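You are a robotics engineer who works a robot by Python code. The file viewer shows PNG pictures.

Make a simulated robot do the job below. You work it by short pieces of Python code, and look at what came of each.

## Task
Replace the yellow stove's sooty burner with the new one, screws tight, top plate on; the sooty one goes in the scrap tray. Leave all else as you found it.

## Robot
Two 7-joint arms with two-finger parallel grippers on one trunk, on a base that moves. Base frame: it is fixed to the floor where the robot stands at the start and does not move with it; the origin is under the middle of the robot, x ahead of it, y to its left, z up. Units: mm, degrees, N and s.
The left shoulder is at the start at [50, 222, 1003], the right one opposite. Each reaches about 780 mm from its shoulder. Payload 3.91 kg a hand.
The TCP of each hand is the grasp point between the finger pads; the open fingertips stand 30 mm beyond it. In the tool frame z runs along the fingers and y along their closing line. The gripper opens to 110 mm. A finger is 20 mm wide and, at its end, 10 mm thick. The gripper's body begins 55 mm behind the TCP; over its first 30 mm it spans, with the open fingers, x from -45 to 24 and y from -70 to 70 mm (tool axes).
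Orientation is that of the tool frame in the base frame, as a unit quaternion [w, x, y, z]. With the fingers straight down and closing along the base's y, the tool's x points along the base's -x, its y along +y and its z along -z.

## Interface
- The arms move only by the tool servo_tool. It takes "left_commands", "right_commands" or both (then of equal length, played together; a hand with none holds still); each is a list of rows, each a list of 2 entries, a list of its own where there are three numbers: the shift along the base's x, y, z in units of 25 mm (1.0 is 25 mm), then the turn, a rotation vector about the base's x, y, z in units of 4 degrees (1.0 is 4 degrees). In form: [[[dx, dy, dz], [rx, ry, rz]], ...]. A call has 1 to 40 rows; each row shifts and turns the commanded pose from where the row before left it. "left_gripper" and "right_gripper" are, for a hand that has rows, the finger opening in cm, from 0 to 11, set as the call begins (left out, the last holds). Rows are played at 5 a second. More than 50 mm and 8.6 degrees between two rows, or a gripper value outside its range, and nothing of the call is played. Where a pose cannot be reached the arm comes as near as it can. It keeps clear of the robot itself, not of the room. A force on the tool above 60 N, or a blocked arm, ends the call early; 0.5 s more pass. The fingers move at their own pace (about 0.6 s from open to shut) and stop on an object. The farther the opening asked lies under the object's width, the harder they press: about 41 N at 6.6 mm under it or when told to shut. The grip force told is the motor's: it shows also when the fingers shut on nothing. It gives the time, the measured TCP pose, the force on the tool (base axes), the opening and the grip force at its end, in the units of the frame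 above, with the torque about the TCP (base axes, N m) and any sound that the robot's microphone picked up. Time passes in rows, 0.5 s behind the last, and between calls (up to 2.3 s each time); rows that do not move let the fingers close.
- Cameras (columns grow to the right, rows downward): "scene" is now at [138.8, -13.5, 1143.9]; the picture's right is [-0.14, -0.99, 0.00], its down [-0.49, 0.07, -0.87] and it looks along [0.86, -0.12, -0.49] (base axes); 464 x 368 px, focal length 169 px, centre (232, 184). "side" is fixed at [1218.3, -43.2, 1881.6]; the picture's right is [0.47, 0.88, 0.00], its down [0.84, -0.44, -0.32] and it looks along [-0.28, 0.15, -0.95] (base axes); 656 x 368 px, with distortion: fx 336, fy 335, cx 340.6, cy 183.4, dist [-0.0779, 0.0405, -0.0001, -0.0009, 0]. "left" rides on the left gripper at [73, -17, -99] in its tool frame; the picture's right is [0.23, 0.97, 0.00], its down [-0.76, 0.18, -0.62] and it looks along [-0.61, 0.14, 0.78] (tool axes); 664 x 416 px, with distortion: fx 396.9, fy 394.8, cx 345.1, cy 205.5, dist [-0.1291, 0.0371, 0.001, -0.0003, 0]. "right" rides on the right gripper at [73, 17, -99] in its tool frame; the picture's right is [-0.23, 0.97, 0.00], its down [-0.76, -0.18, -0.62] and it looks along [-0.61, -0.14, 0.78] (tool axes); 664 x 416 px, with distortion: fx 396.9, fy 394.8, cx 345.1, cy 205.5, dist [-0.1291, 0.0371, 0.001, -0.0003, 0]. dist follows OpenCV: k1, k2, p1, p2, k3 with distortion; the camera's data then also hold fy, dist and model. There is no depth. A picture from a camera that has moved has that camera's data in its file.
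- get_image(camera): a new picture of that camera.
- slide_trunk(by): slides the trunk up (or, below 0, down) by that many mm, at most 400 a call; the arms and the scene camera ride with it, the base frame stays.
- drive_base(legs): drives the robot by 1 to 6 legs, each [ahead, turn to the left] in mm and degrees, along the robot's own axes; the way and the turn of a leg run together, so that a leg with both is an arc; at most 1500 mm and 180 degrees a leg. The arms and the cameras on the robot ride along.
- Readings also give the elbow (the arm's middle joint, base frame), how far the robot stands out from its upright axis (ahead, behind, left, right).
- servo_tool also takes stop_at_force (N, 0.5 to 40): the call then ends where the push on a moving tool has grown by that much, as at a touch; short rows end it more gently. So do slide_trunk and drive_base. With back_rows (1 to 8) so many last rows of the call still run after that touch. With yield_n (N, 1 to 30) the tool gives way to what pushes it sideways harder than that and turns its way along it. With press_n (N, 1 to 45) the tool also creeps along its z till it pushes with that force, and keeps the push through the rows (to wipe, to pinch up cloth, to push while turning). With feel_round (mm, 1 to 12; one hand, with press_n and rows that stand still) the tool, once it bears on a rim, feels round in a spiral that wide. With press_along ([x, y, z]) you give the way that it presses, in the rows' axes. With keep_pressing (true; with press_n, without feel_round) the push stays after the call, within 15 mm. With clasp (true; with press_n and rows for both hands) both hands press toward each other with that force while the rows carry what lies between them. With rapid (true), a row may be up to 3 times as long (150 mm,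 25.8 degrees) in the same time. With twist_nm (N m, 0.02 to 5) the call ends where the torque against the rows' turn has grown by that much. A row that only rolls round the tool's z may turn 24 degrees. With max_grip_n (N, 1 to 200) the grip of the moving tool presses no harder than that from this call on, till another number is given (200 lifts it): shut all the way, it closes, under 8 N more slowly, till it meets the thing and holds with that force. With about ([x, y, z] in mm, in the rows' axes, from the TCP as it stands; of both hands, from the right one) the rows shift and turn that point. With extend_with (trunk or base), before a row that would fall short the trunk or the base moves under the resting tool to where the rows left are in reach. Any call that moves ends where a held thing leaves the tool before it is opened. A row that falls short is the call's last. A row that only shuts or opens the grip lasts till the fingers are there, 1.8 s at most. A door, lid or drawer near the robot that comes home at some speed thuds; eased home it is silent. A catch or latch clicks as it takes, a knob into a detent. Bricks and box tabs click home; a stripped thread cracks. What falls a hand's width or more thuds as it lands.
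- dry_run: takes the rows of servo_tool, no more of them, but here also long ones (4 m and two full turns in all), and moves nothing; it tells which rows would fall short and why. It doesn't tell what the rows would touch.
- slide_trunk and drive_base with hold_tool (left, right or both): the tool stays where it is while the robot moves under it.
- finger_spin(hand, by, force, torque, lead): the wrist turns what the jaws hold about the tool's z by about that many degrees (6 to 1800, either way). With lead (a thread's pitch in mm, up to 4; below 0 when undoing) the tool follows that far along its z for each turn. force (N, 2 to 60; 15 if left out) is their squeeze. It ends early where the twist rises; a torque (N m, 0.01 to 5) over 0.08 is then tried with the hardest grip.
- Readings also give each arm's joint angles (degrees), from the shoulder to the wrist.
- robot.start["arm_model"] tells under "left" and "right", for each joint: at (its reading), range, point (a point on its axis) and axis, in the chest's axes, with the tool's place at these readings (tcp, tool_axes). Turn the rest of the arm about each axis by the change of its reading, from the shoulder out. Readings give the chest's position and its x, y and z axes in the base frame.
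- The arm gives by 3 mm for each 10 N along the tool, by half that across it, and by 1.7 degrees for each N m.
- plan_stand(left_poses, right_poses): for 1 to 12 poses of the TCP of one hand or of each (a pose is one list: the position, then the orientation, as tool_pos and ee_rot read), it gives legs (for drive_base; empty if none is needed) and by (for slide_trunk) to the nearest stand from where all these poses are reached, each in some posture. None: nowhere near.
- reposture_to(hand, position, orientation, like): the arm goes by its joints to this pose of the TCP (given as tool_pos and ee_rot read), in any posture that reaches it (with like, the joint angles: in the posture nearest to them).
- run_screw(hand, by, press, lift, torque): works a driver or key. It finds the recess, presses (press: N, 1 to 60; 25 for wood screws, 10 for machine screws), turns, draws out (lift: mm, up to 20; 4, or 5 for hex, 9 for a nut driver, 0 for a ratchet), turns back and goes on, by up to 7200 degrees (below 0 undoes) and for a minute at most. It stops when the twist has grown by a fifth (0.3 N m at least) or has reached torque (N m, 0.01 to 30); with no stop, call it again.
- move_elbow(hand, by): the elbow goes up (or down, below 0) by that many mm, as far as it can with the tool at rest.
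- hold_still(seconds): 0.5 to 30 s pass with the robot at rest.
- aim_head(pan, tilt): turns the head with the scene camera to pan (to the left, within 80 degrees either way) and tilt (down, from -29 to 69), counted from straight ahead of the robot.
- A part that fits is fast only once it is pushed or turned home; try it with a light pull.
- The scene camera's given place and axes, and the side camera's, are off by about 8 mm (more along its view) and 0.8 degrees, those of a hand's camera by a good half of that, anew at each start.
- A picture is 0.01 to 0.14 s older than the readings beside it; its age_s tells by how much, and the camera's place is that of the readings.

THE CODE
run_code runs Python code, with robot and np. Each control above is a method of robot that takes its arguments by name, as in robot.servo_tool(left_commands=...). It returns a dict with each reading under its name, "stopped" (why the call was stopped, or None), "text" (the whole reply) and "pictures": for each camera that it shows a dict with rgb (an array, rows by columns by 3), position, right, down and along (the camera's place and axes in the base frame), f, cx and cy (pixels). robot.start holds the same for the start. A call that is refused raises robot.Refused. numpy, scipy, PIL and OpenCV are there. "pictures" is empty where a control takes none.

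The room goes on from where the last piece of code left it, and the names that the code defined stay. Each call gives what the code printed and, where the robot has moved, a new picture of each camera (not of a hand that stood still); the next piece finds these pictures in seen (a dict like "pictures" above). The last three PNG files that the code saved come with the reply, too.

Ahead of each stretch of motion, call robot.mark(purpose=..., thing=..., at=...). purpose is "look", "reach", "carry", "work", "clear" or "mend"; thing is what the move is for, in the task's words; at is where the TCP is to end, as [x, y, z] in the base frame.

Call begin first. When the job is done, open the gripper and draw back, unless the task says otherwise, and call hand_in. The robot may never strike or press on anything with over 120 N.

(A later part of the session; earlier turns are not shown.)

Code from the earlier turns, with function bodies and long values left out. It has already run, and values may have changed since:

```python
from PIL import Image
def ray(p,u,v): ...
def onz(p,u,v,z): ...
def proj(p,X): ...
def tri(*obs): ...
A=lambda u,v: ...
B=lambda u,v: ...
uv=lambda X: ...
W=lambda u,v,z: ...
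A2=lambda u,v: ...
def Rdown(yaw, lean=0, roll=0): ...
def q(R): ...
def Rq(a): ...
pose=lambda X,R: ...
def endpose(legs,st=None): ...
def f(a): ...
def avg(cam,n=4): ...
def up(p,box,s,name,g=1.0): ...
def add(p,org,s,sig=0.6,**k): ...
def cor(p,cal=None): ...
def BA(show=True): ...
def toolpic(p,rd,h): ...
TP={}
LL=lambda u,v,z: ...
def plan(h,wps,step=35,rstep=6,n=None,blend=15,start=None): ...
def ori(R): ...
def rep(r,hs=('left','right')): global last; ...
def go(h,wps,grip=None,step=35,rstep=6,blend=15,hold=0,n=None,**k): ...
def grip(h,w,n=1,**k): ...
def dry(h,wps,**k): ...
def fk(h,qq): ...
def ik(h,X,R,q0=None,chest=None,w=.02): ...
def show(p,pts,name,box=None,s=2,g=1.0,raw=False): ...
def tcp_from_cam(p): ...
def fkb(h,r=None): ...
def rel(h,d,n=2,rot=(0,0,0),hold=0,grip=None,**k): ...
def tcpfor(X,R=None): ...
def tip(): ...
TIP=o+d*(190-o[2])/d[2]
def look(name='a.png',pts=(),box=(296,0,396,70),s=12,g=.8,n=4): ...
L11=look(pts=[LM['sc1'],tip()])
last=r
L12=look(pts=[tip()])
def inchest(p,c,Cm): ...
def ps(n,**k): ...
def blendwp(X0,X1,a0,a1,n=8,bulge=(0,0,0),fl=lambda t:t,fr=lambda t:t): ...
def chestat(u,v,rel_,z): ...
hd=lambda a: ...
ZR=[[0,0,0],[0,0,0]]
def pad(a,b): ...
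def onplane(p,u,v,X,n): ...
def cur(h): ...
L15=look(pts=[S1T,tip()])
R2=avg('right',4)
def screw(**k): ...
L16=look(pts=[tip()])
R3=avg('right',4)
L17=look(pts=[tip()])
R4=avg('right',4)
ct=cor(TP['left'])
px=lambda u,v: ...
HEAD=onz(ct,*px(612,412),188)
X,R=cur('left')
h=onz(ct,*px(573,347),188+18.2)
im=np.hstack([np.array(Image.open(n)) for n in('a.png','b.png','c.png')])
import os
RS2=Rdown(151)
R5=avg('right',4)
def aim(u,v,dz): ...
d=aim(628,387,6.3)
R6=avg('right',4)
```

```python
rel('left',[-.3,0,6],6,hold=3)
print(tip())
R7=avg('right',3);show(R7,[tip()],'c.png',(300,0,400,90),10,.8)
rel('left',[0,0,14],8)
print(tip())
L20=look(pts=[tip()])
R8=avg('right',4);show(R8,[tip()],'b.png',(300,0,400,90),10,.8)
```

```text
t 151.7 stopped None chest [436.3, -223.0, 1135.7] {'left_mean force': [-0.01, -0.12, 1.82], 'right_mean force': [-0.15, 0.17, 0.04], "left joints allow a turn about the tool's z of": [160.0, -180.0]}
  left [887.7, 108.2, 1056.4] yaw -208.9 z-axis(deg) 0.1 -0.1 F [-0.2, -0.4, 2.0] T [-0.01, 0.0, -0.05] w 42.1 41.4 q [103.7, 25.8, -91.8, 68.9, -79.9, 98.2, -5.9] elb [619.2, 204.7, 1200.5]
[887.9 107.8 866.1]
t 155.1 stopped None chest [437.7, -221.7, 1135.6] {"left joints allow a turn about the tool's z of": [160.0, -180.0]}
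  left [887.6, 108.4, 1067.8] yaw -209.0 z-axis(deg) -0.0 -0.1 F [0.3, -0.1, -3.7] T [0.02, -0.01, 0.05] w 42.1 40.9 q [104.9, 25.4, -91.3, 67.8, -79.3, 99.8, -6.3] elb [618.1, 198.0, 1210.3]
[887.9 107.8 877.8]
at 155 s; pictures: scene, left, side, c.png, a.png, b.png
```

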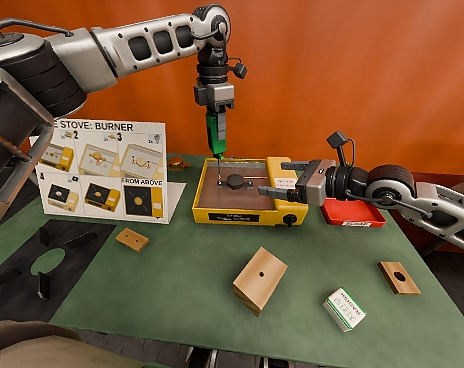

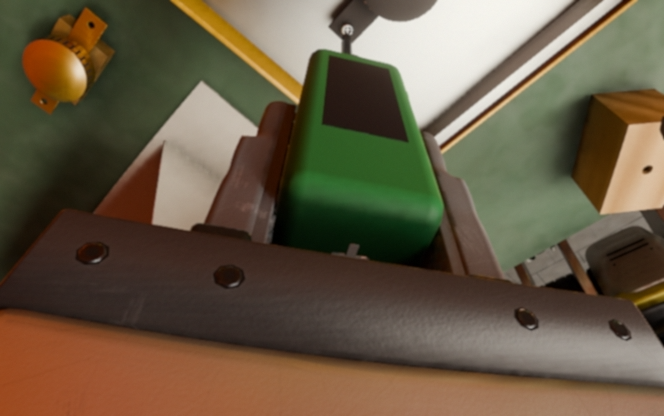

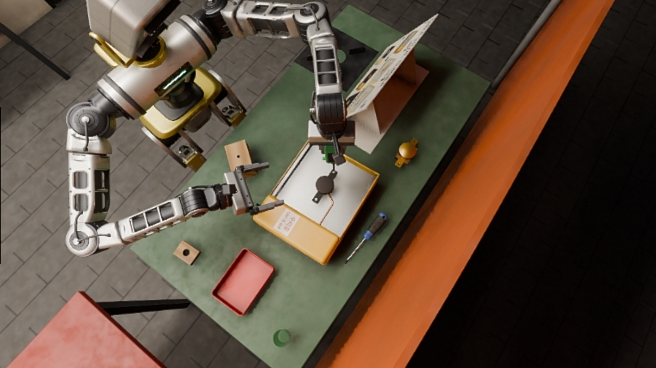

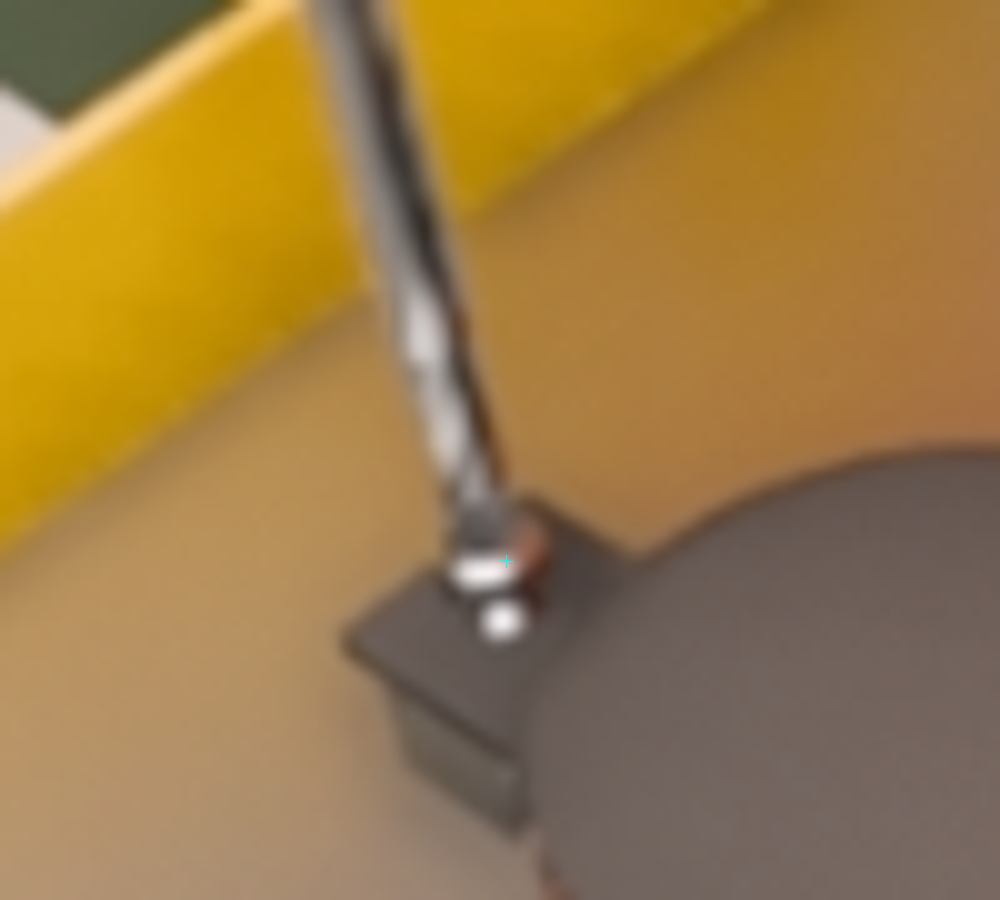

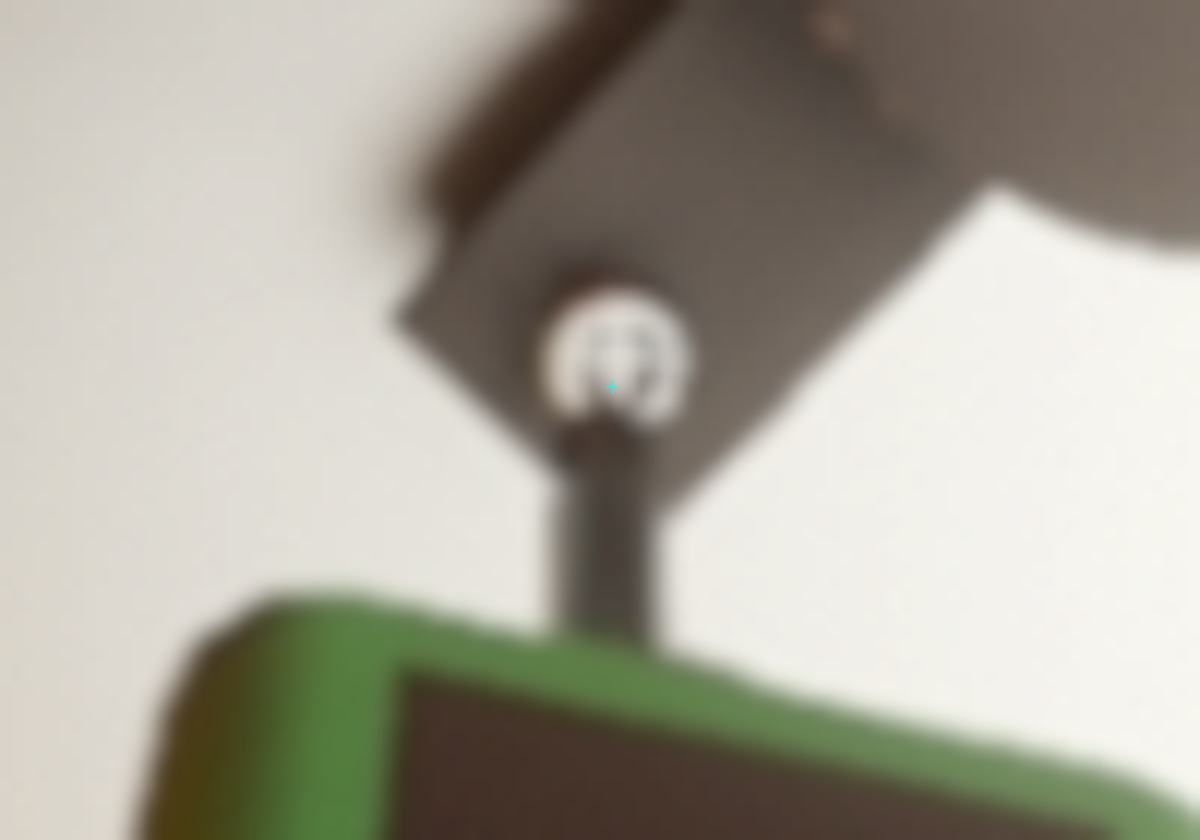

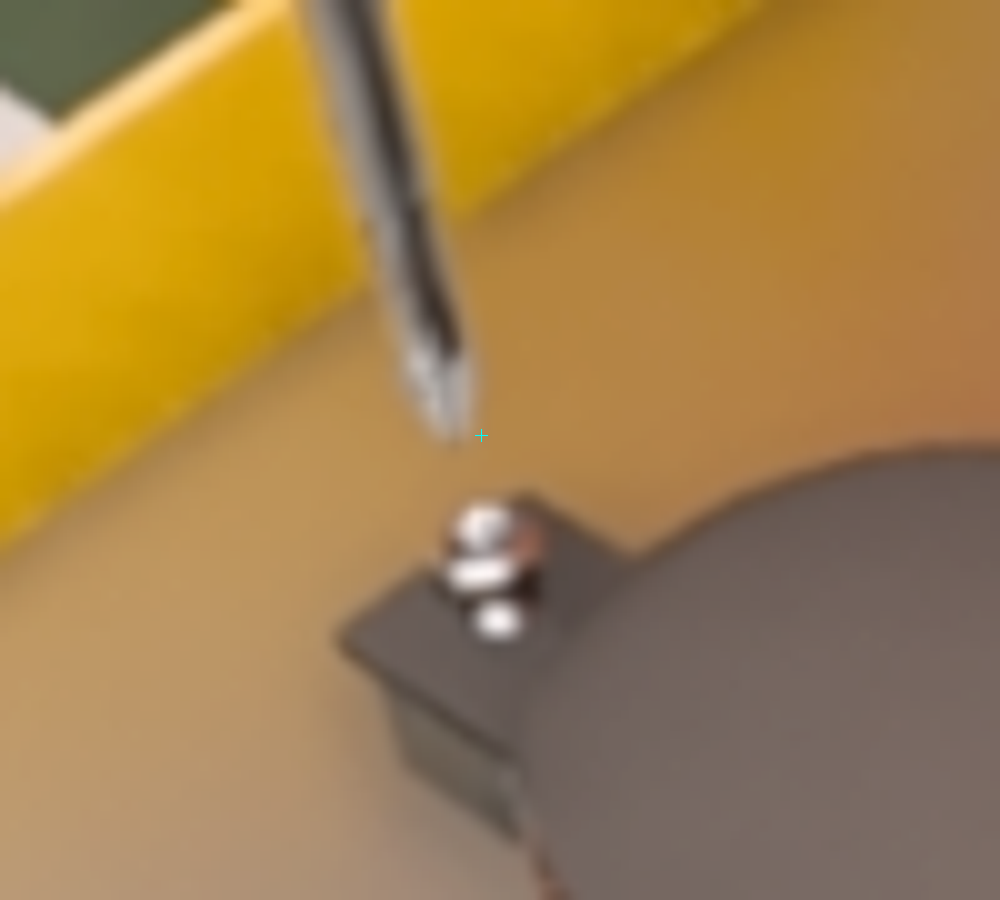

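```python
HEAD=onz(ct,*px(606,414),188)
d=aim(615,360,12);print(d)
rel('left',[d[0],d[1],-5],2)
print(tip())
L21=look('c.png',pts=[tip()])
screw(by=-360,press=6,lift=16)
L22=look(pts=[tip()])
R9=avg('right',4);show(R9,[tip()],'b.png',(300,0,400,90),10,.8)
```

```text
[  0.   -0.7 -12. ]
t 155.8 stopped None chest [437.8, -221.7, 1135.6] {"left joints allow a turn about the tool's z of": [160.0, -180.0]}
  left [886.6, 108.1, 1062.6] yaw -209.0 z-axis(deg) -0.0 -0.1 F [-0.6, 0.1, -3.0] T [0.0, 0.0, 0.03] w 42.1 40.6 q [104.4, 25.5, -91.4, 68.5, -79.5, 99.2, -5.8] elb [619.1, 203.2, 1202.6]
[886.7 106.8 872.7]
t 246.4 stopped the bit has found no recess chest [437.8, -221.7, 1135.6] {'turned': 0.0}
  left [885.7, 106.7, 1058.6] yaw -142.8 z-axis(deg) 0.7 0.6 F [-0.8, -0.1, -2.7] T [0.0, -0.01, 0.0] w 42.1 41.4 q [104.4, 26.4, -92.1, 70.8, -79.9, 97.9, 61.5] elb [615.1, 202.6, 1202.9]
, tilt: [12.0, 41.9]
turned: 0.0
stopped: the bit has found no recess
tip [888.5 107.1 867.5]
at 246 s; pictures: scene, left, side, c.png, a.png, b.png
```

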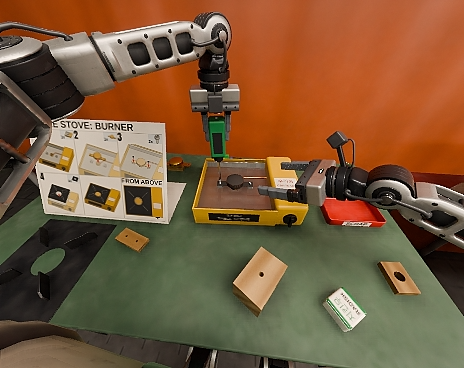

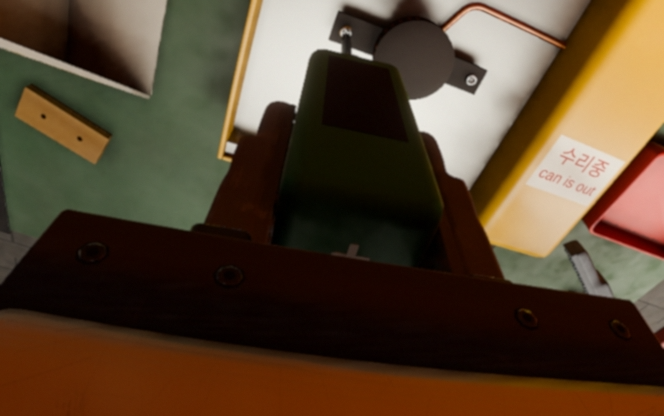

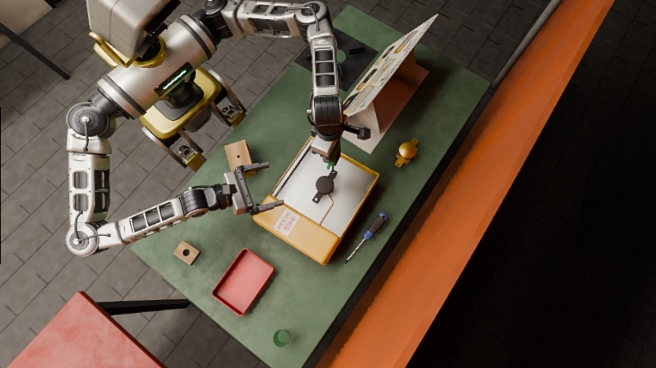

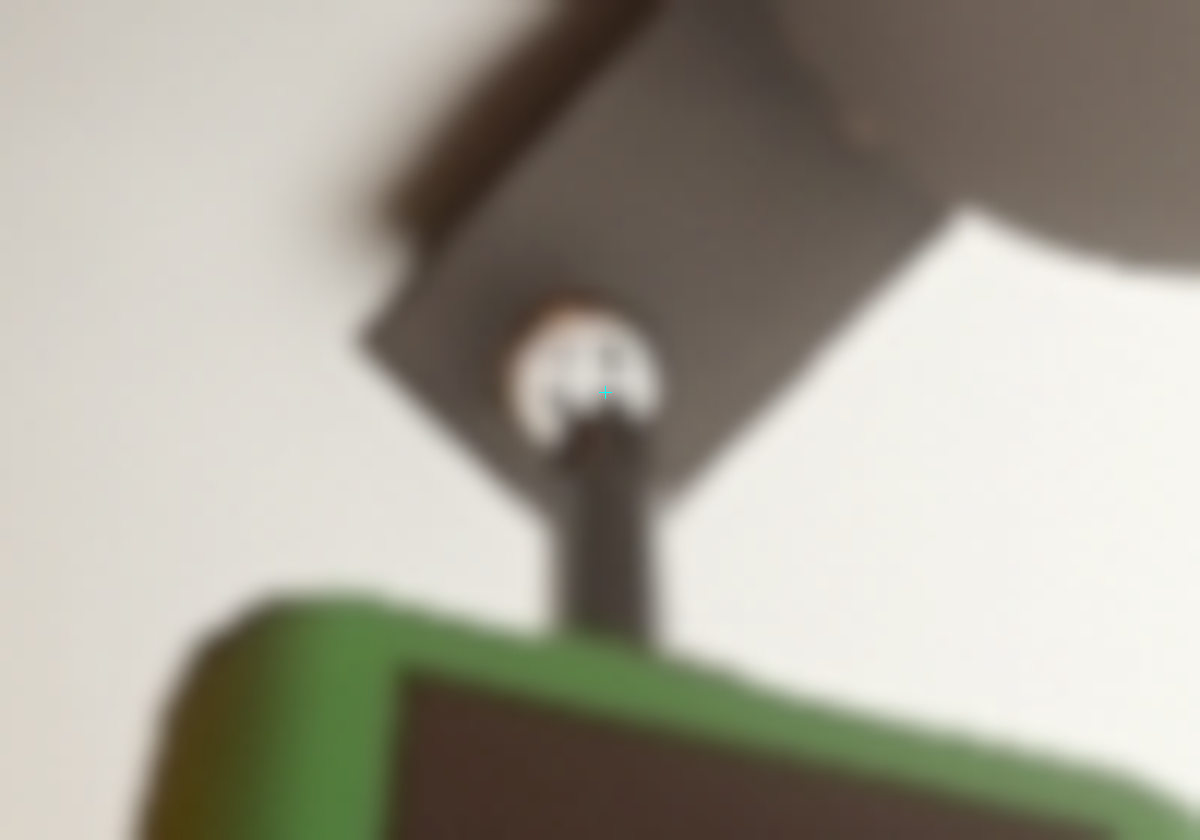

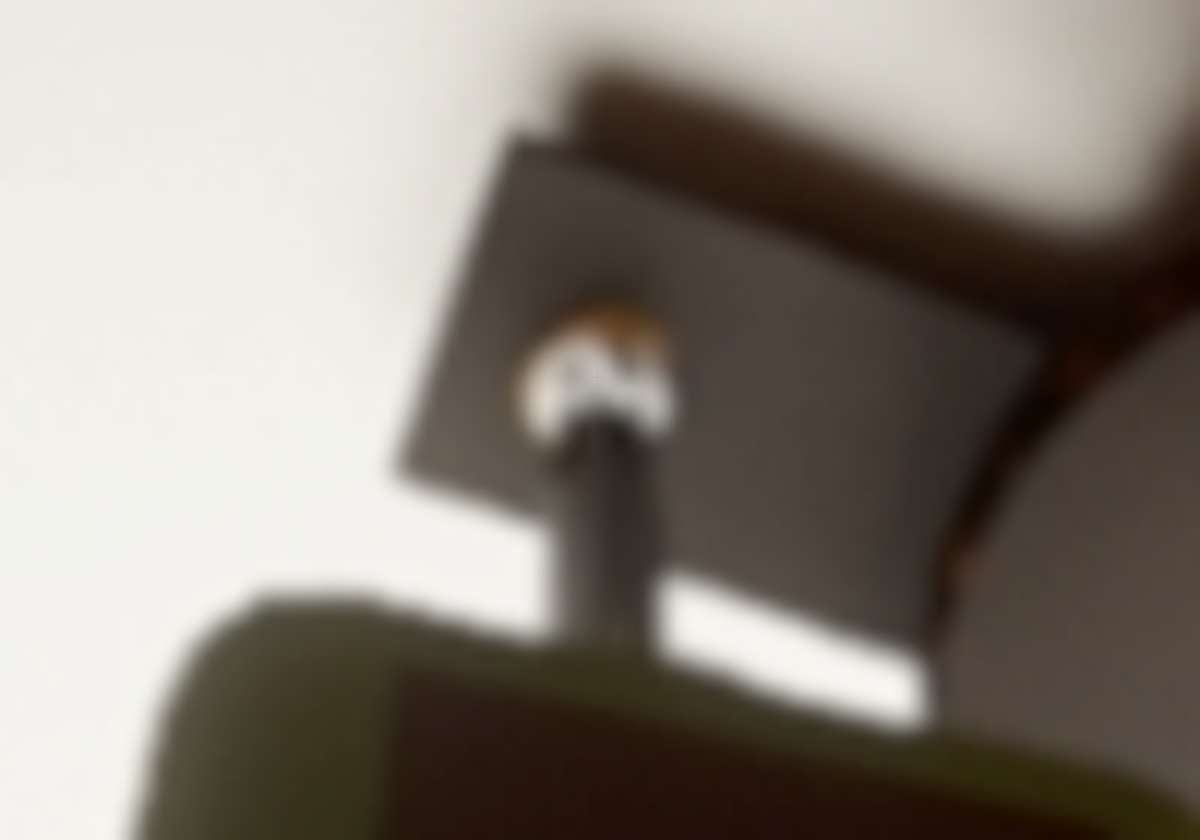

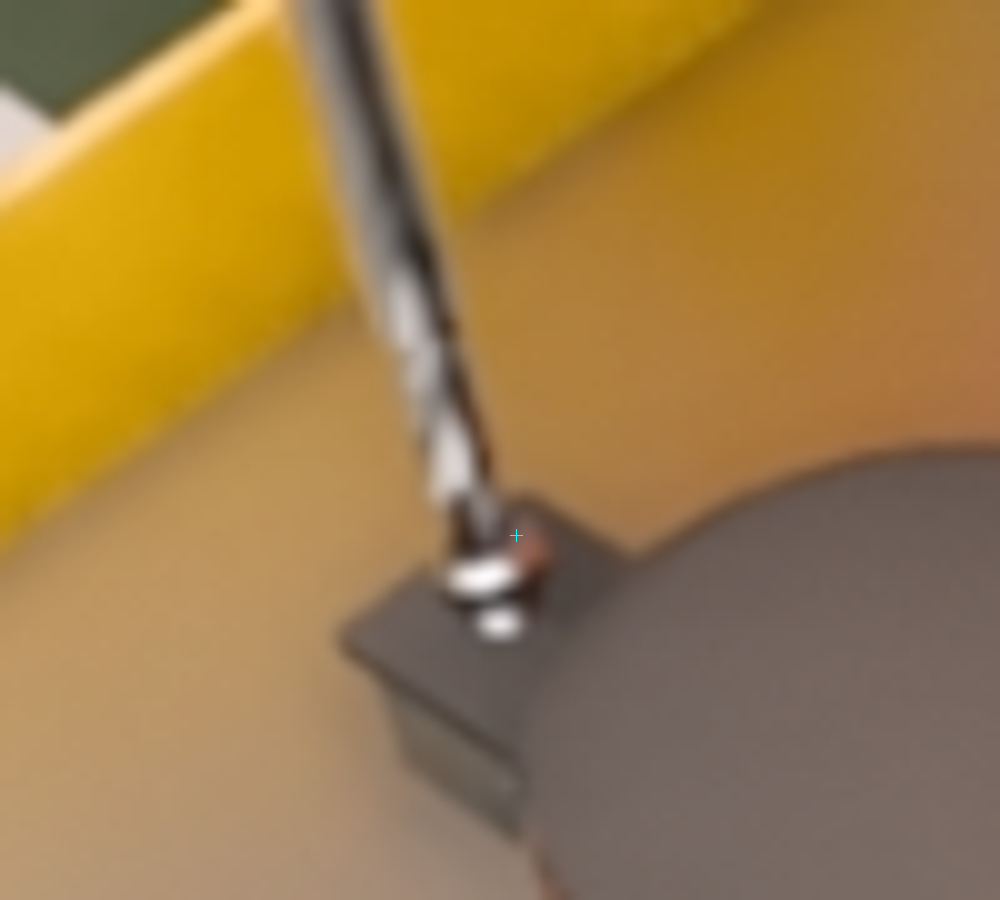

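```python
d=aim(598,380,2);print(d)
rel('left',[d[0],d[1],0],1,hold=8,press_n=13)
def F():
    return np.array(last.get('left_mean force',last['left_ft_force']))+[0,0,3.35]
def quiet(h,d,n=1,hold=0,rot=(0,0,0),**k):
    global last
    rows=[[[float(x)/25/n for x in d],[float(x)/4/n for x in rot]]]*n+[ZR]*hold
    last=robot.servo_tool(**{h+'_commands':rows},**k)
    print(last['time_s'],np.round(d,2).tolist(),last[h+'_tool_pos'],'Fm',last.get(h+'_mean force'),'T',last[h+'_torque'],last['stopped'] or '',last.get('heard',''))
quiet('left',[0,0,5],3,5)
print(tip())
L23=look(pts=[tip()])
R10=avg('right',4);show(R10,[tip()],'b.png',(300,0,400,90),10,.8)
```

```text
[ 0.6  1.4 -2. ]
t 248.4 stopped None chest [435.8, -223.2, 1135.1] {'left_mean force': [-0.91, 0.1, 9.8], 'right_mean force': [0.11, -0.06, 0.1], "left joints allow a turn about the tool's z of": [230.0, -110.0]}
  left [884.3, 106.6, 1055.9] yaw -142.9 z-axis(deg) 0.8 0.6 F [-2.7, -0.6, 10.3] T [0.01, 0.19, 0.0] w 42.1 40.9 q [104.0, 26.4, -92.2, 70.6, -80.2, 97.5, 61.2] elb [615.2, 204.9, 1200.9]
250.2 [0, 0, 5] [884.1, 106.8, 1055.9] Fm [0.06, -0.19, 2.08] T [-0.03, 0.04, -0.02]  
[888.6 107.7 864.9]
at 253 s; pictures: scene, side, a.png, b.png
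```

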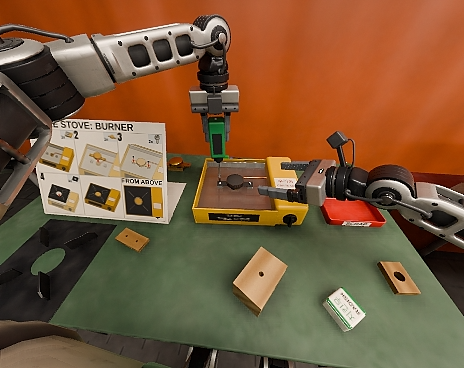

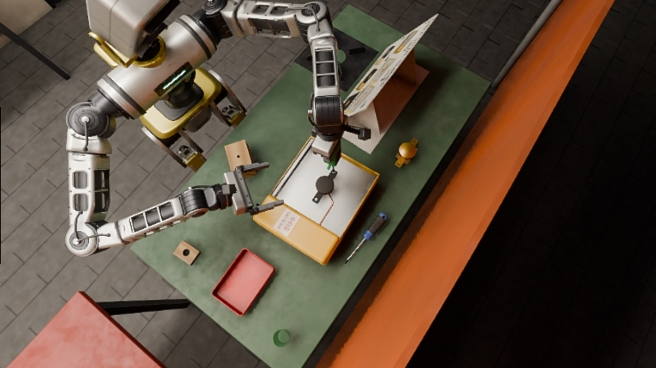

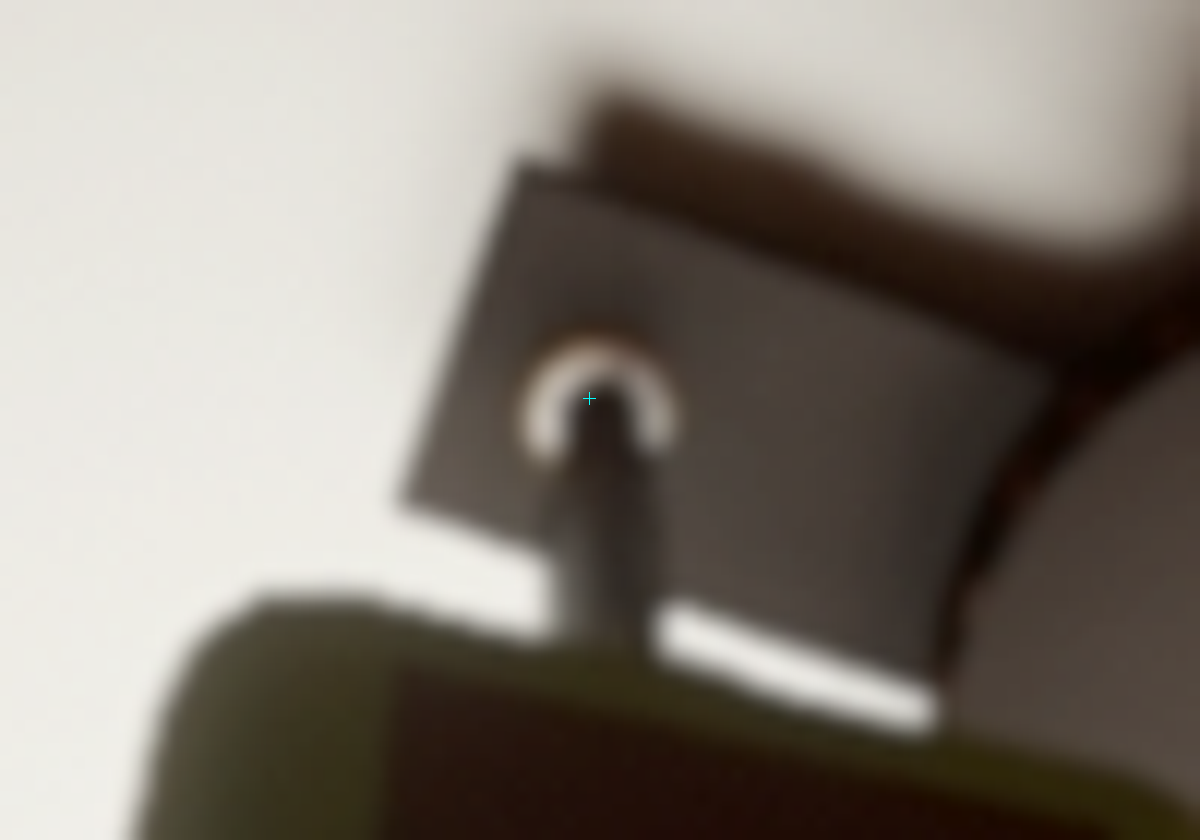

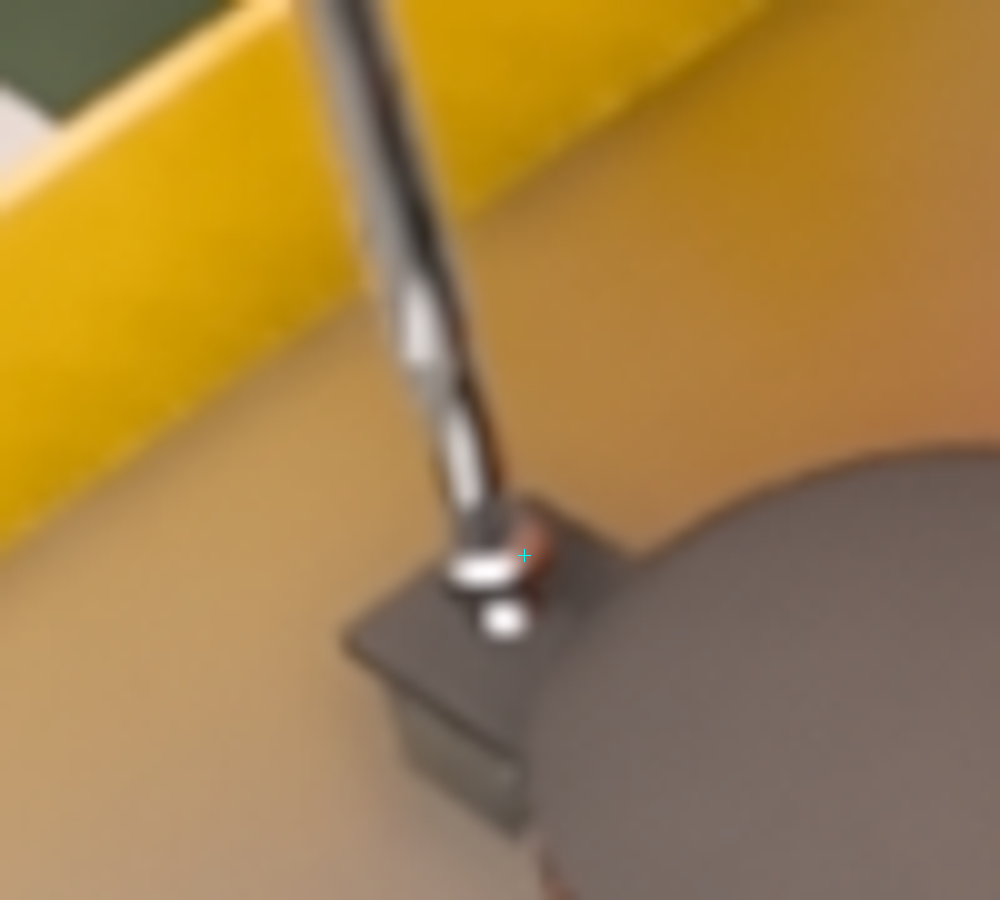

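```python
def crop(p,box,s,g=.8):
    im=(255*(p['rgb']/255.)**g).astype(np.uint8);im=Image.fromarray(im).crop(box);return np.array(im.resize((int(im.width*s),int(im.height*s)),Image.BICUBIC))
strip=[]
for i in range(8):
    quiet('left',[0,0,1.0 if i<2 else .6],1,3)
    strip.append(np.vstack([crop(avg('right',1),(338,35,362,72),8),crop(avg('left',1),(334,20,358,48),8)]))
Image.fromarray(np.hstack(strip)).save('a.png')
```

```text
256.9 [0.0, 0.0, 1.0] [884.1, 107.0, 1055.9] Fm [-0.5, 0.23, 2.6] T [-0.04, -0.01, -0.02]  
258.4 [0.0, 0.0, 1.0] [885.6, 107.4, 1055.5] Fm [-0.31, -0.48, 0.64] T [-0.1, 0.05, 0.02]  
259.3 [0.0, 0.0, 0.6] [885.6, 107.3, 1055.5] Fm [-0.15, -0.57, -2.52] T [-0.07, 0.05, 0.02]  
260.2 [0.0, 0.0, 0.6] [885.5, 108.2, 1057.3] Fm [-0.48, -0.28, -3.19] T [-0.1, 0.05, -0.03]  
261.1 [0.0, 0.0, 0.6] [885.8, 108.9, 1058.1] Fm [-0.56, -0.76, -3.36] T [-0.1, 0.08, 0.0]  
262.0 [0.0, 0.0, 0.6] [885.8, 108.8, 1058.0] Fm [-0.29, 0.14, -2.86] T [-0.09, 0.07, 0.02]  
263.2 [0.0, 0.0, 0.6] [885.2, 107.4, 1058.3] Fm [-0.06, -0.75, -3.16] T [-0.11, 0.01, 0.04]  
264.2 [0.0, 0.0, 0.6] [884.6, 106.7, 1058.7] Fm [-0.27, 0.07, -3.36] T [0.03, 0.01, -0.01]
at 264 s; pictures: scene, left, side, a.png
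```

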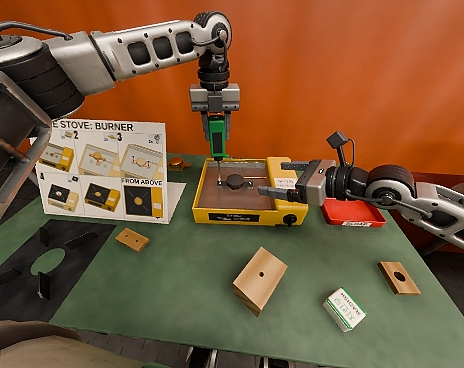

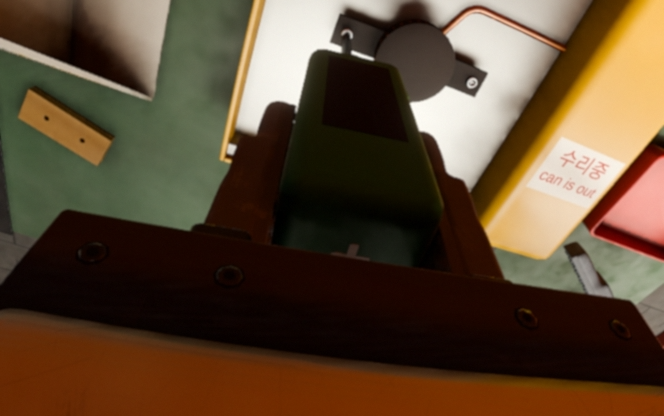

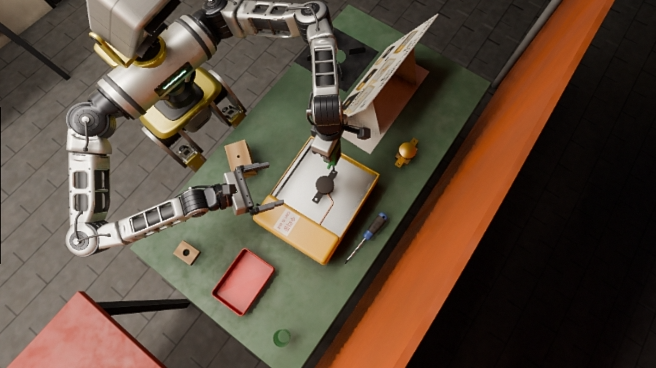

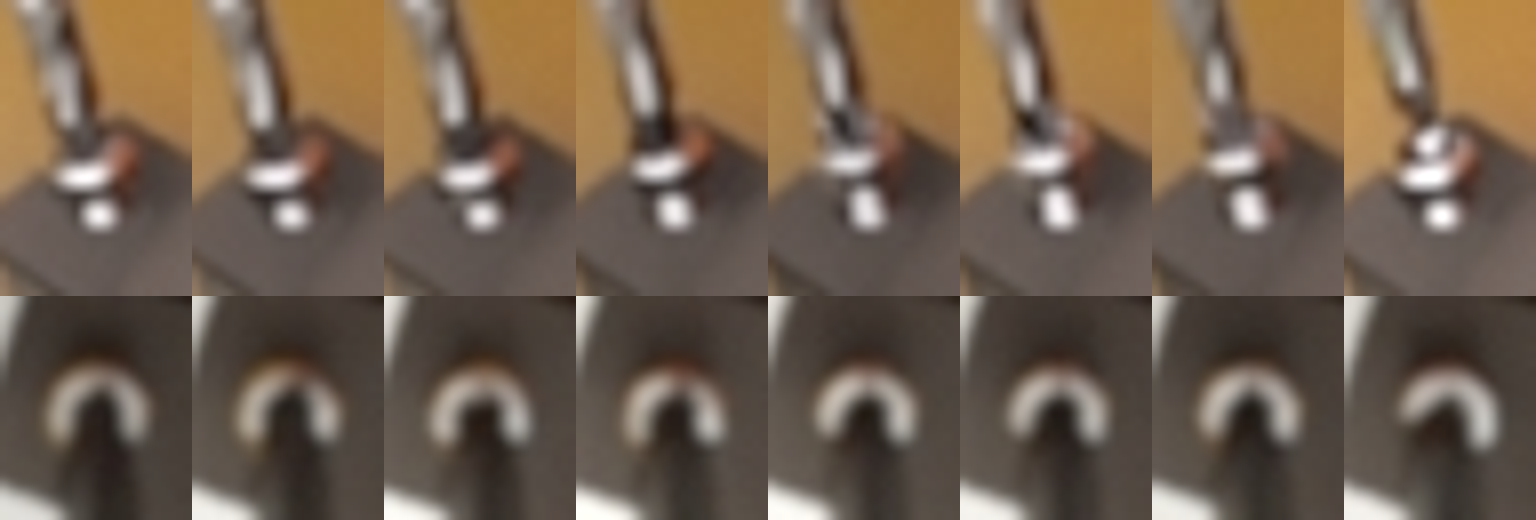

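```python
L24=look('c.png')
def latF(): T=last['left_torque'];return np.array([-T[1]/.19,T[0]/.19])
strip=[]
def snap(): strip.append(np.vstack([crop(avg('right',1),RBOX,8),crop(avg('left',1),(334,20,358,48),8)]))
RBOX=(338,35,362,72)
quiet('left',[-.4,-.7,-4.2],3,3);snap()
Image.fromarray(np.hstack(strip)).save('a.png')
```

```text
265.5 [-0.4, -0.7, -4.2] [884.8, 107.4, 1055.7] Fm [0.32, 0.01, -2.07] T [-0.03, 0.06, 0.01]
at 266 s; pictures: scene, left, side, c.png, a.png
```

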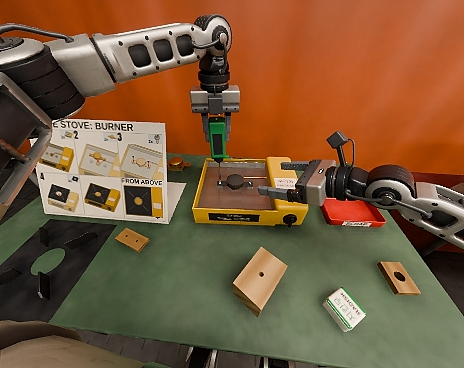

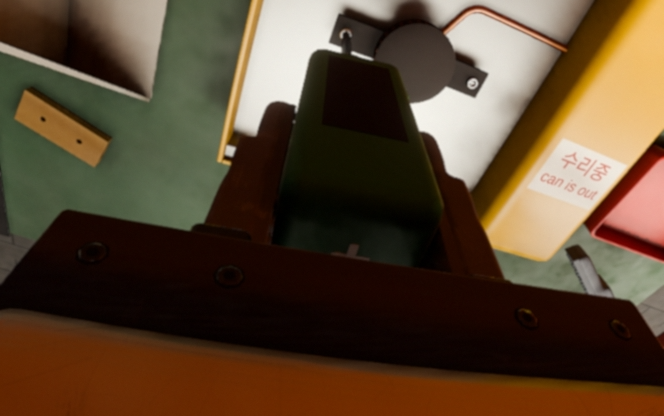

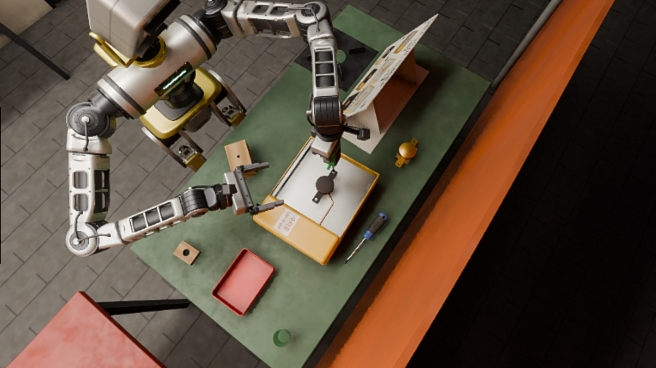

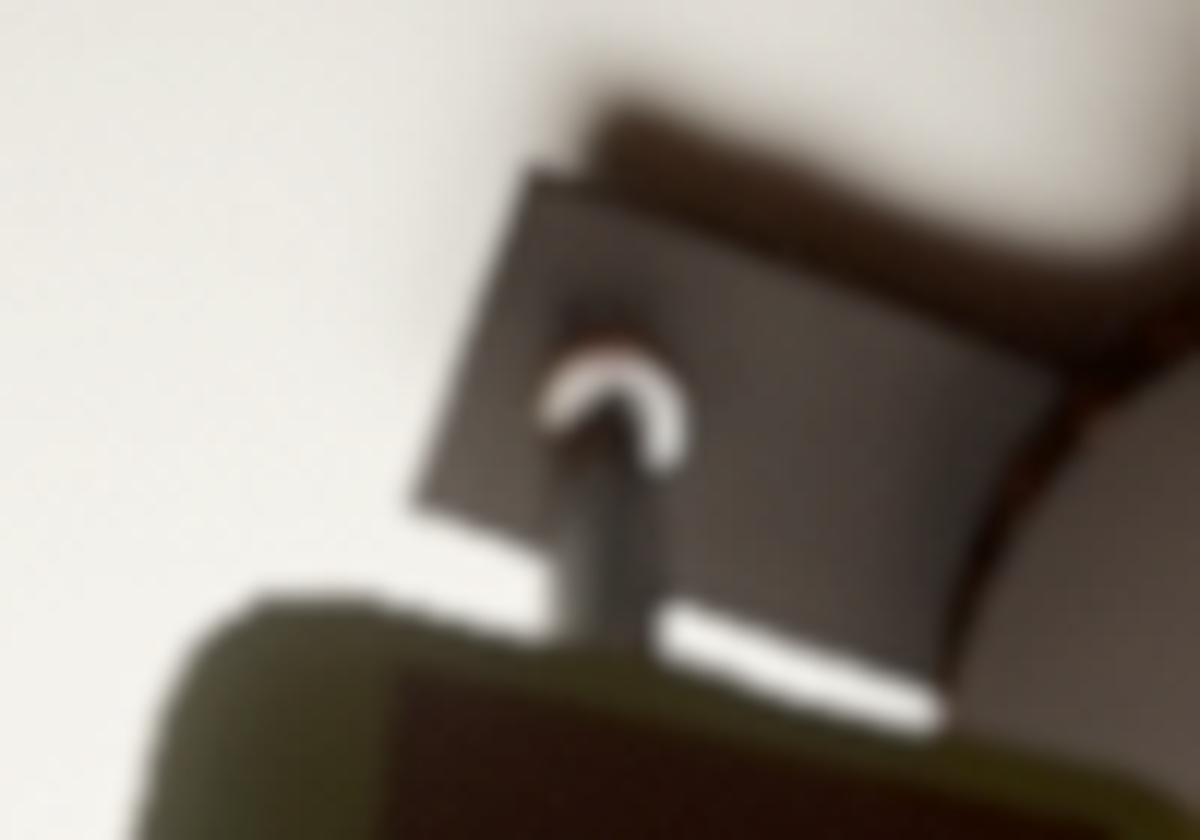

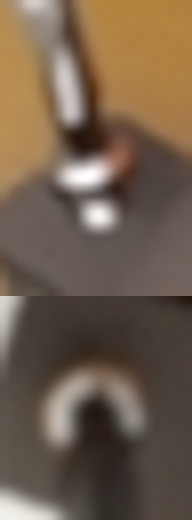

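```python
strip=[]
def rise(n,dz=.7,gain=.8):
    for i in range(n):
        c=np.clip(latF()*gain,-.4,.4)
        quiet('left',[c[0],c[1],dz],1,1);snap()
rise(8)
Image.fromarray(np.hstack(strip)).save('a.png')
```

```text
266.0 [-0.25, -0.13, 0.7] [884.8, 107.7, 1056.2] Fm None T [-0.01, 0.01, 0.01]  
266.5 [-0.04, -0.04, 0.7] [886.1, 107.3, 1056.5] Fm None T [-0.04, 0.03, 0.01]  
267.0 [-0.13, -0.17, 0.7] [885.2, 107.4, 1057.3] Fm None T [0.01, -0.01, 0.01]  
267.5 [0.04, 0.04, 0.7] [885.1, 107.3, 1057.5] Fm None T [0.0, -0.02, -0.04]  
268.0 [0.08, 0.0, 0.7] [885.1, 107.4, 1057.4] Fm None T [0.01, 0.0, 0.01]  
268.5 [-0.0, 0.04, 0.7] [885.9, 105.5, 1060.1] Fm None T [0.02, -0.02, 0.01]  
269.0 [0.08, 0.08, 0.7] [885.9, 105.4, 1060.1] Fm None T [-0.03, 0.01, -0.01]  
269.5 [-0.04, -0.13, 0.7] [884.9, 106.3, 1060.3] Fm None T [0.0, 0.04, 0.0]
at 270 s; pictures: scene, left, side, a.png
```

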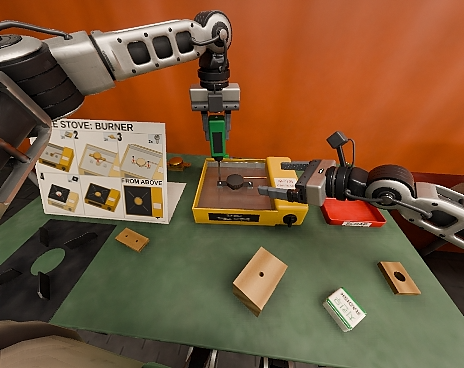

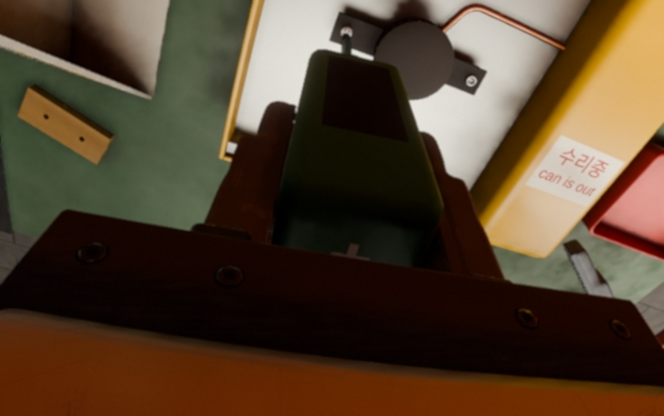

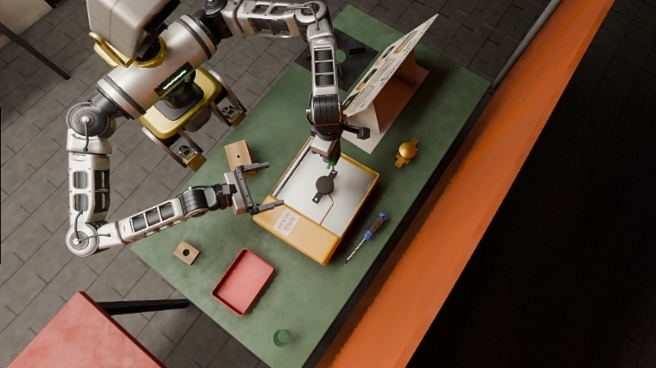

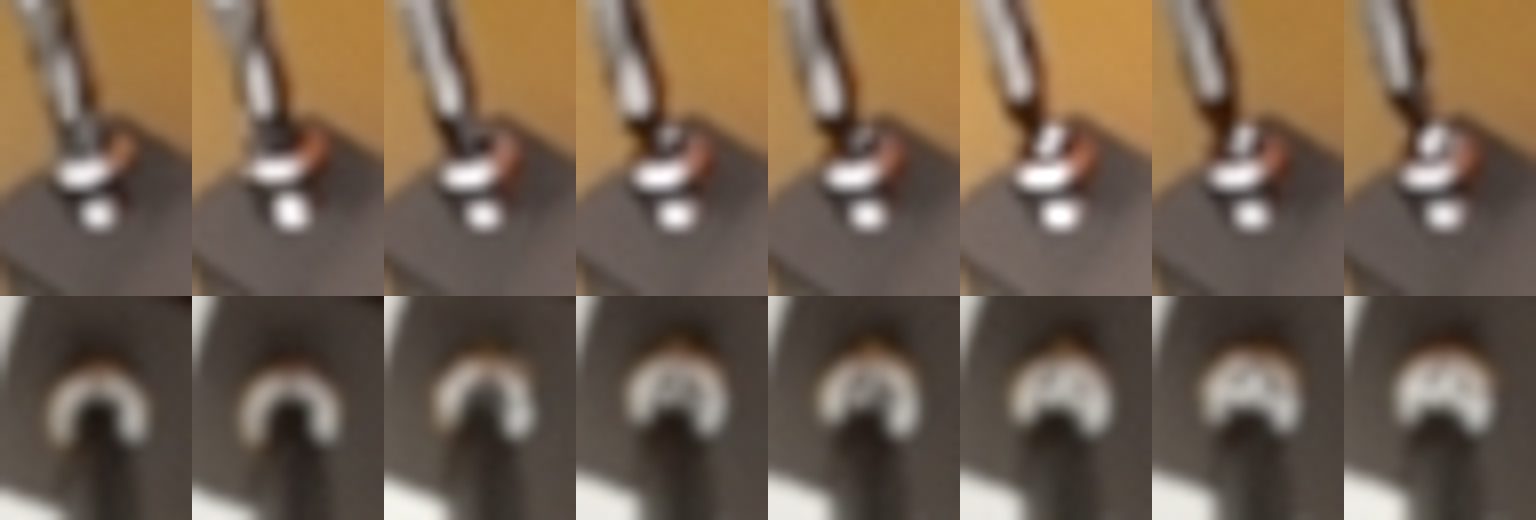

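```python
strip=[]
quiet('left',[.45,.2,-3.5],2)
quiet('left',[0,0,0],7,press_n=13);snap()
quiet('left',[0,0,5.5],4,4);snap()
for i in range(6):
    f=F()[2]
    if f<1.5 and np.linalg.norm(latF())<.25: break
    c=np.clip(latF()*.8,-.4,.4)
    quiet('left',[c[0],c[1],float(np.clip((f-1)*.3,0,1.2))],1,3);snap()
Image.fromarray(np.hstack(strip)).save('a.png')
```

```text
270.4 [0.45, 0.2, -3.5] [885.0, 105.4, 1055.6] Fm None T [0.0, -0.01, 0.0]  
271.9 [0, 0, 0] [884.6, 106.7, 1055.4] Fm [-0.87, -0.01, 8.71] T [-0.07, 0.2, -0.01]  
274.2 [0.0, 0.0, 5.5] [885.0, 107.2, 1055.4] Fm [-0.36, -0.19, -0.37] T [-0.06, 0.09, 0.03]  
275.1 [-0.38, -0.25, 0.59] [885.0, 107.2, 1055.4] Fm [-0.08, -0.46, -2.77] T [-0.08, 0.07, 0.01]  
276.0 [-0.29, -0.34, 0.0] [885.0, 107.2, 1055.4] Fm [-0.31, -0.68, -2.92] T [-0.04, 0.03, 0.03]  
277.2 [-0.13, -0.17, 0.0] [884.2, 106.2, 1055.8] Fm [0.04, 0.22, -2.67] T [0.02, 0.0, 0.0]
at 277 s; pictures: scene, left, side, a.png
```

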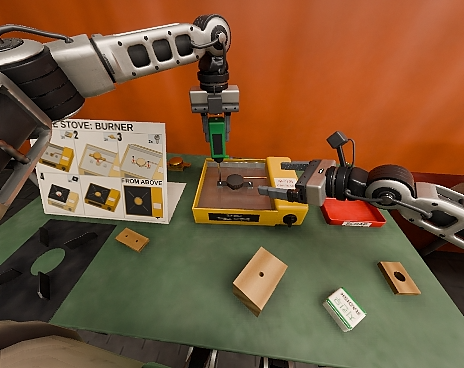

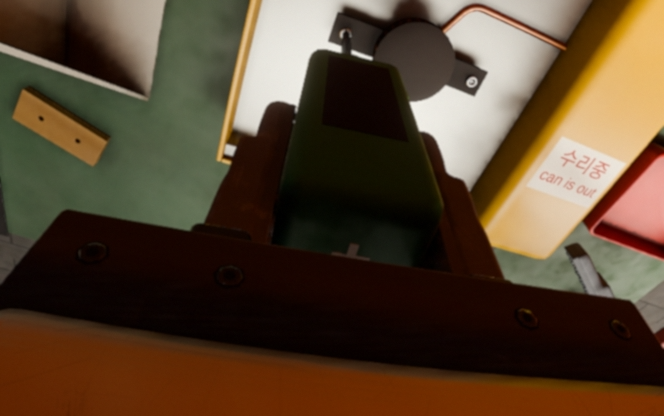

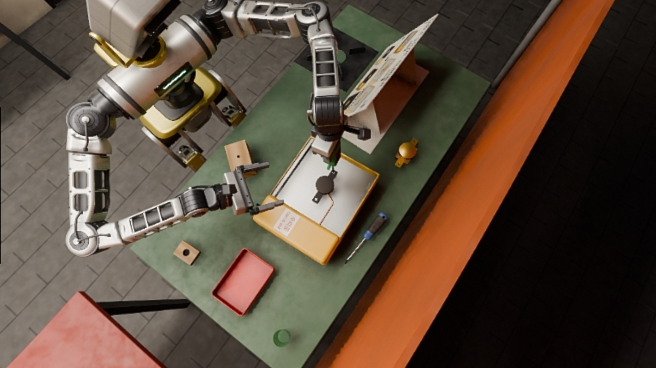

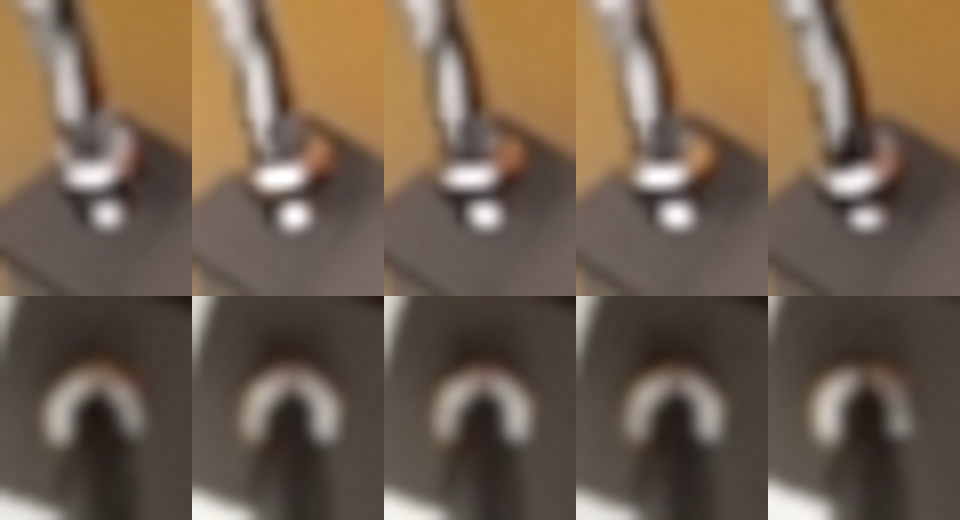

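```python
strip=[]
quiet('left',[.25,.25,.7],1,1);snap()
rise(6,.8,.5)
Image.fromarray(np.hstack(strip)).save('a.png')
```

```text
277.7 [0.25, 0.25, 0.7] [884.5, 107.8, 1057.0] Fm None T [-0.03, -0.03, -0.02]  
278.2 [0.08, -0.08, 0.8] [884.7, 107.5, 1056.6] Fm None T [0.01, 0.03, 0.0]  
278.7 [-0.08, 0.03, 0.8] [886.1, 108.2, 1057.2] Fm None T [0.03, 0.02, -0.01]  
279.2 [-0.05, 0.08, 0.8] [885.6, 108.3, 1057.4] Fm None T [0.0, -0.01, 0.02]  
279.7 [0.03, 0.0, 0.8] [885.6, 108.3, 1057.4] Fm None T [-0.02, 0.04, 0.0]  
280.2 [-0.11, -0.05, 0.8] [885.9, 108.6, 1059.1] Fm None T [-0.01, 0.01, -0.03]  
280.7 [-0.03, -0.03, 0.8] [884.0, 108.6, 1059.4] Fm None T [0.01, 0.01, -0.03]
at 281 s; pictures: scene, left, side, a.png
```

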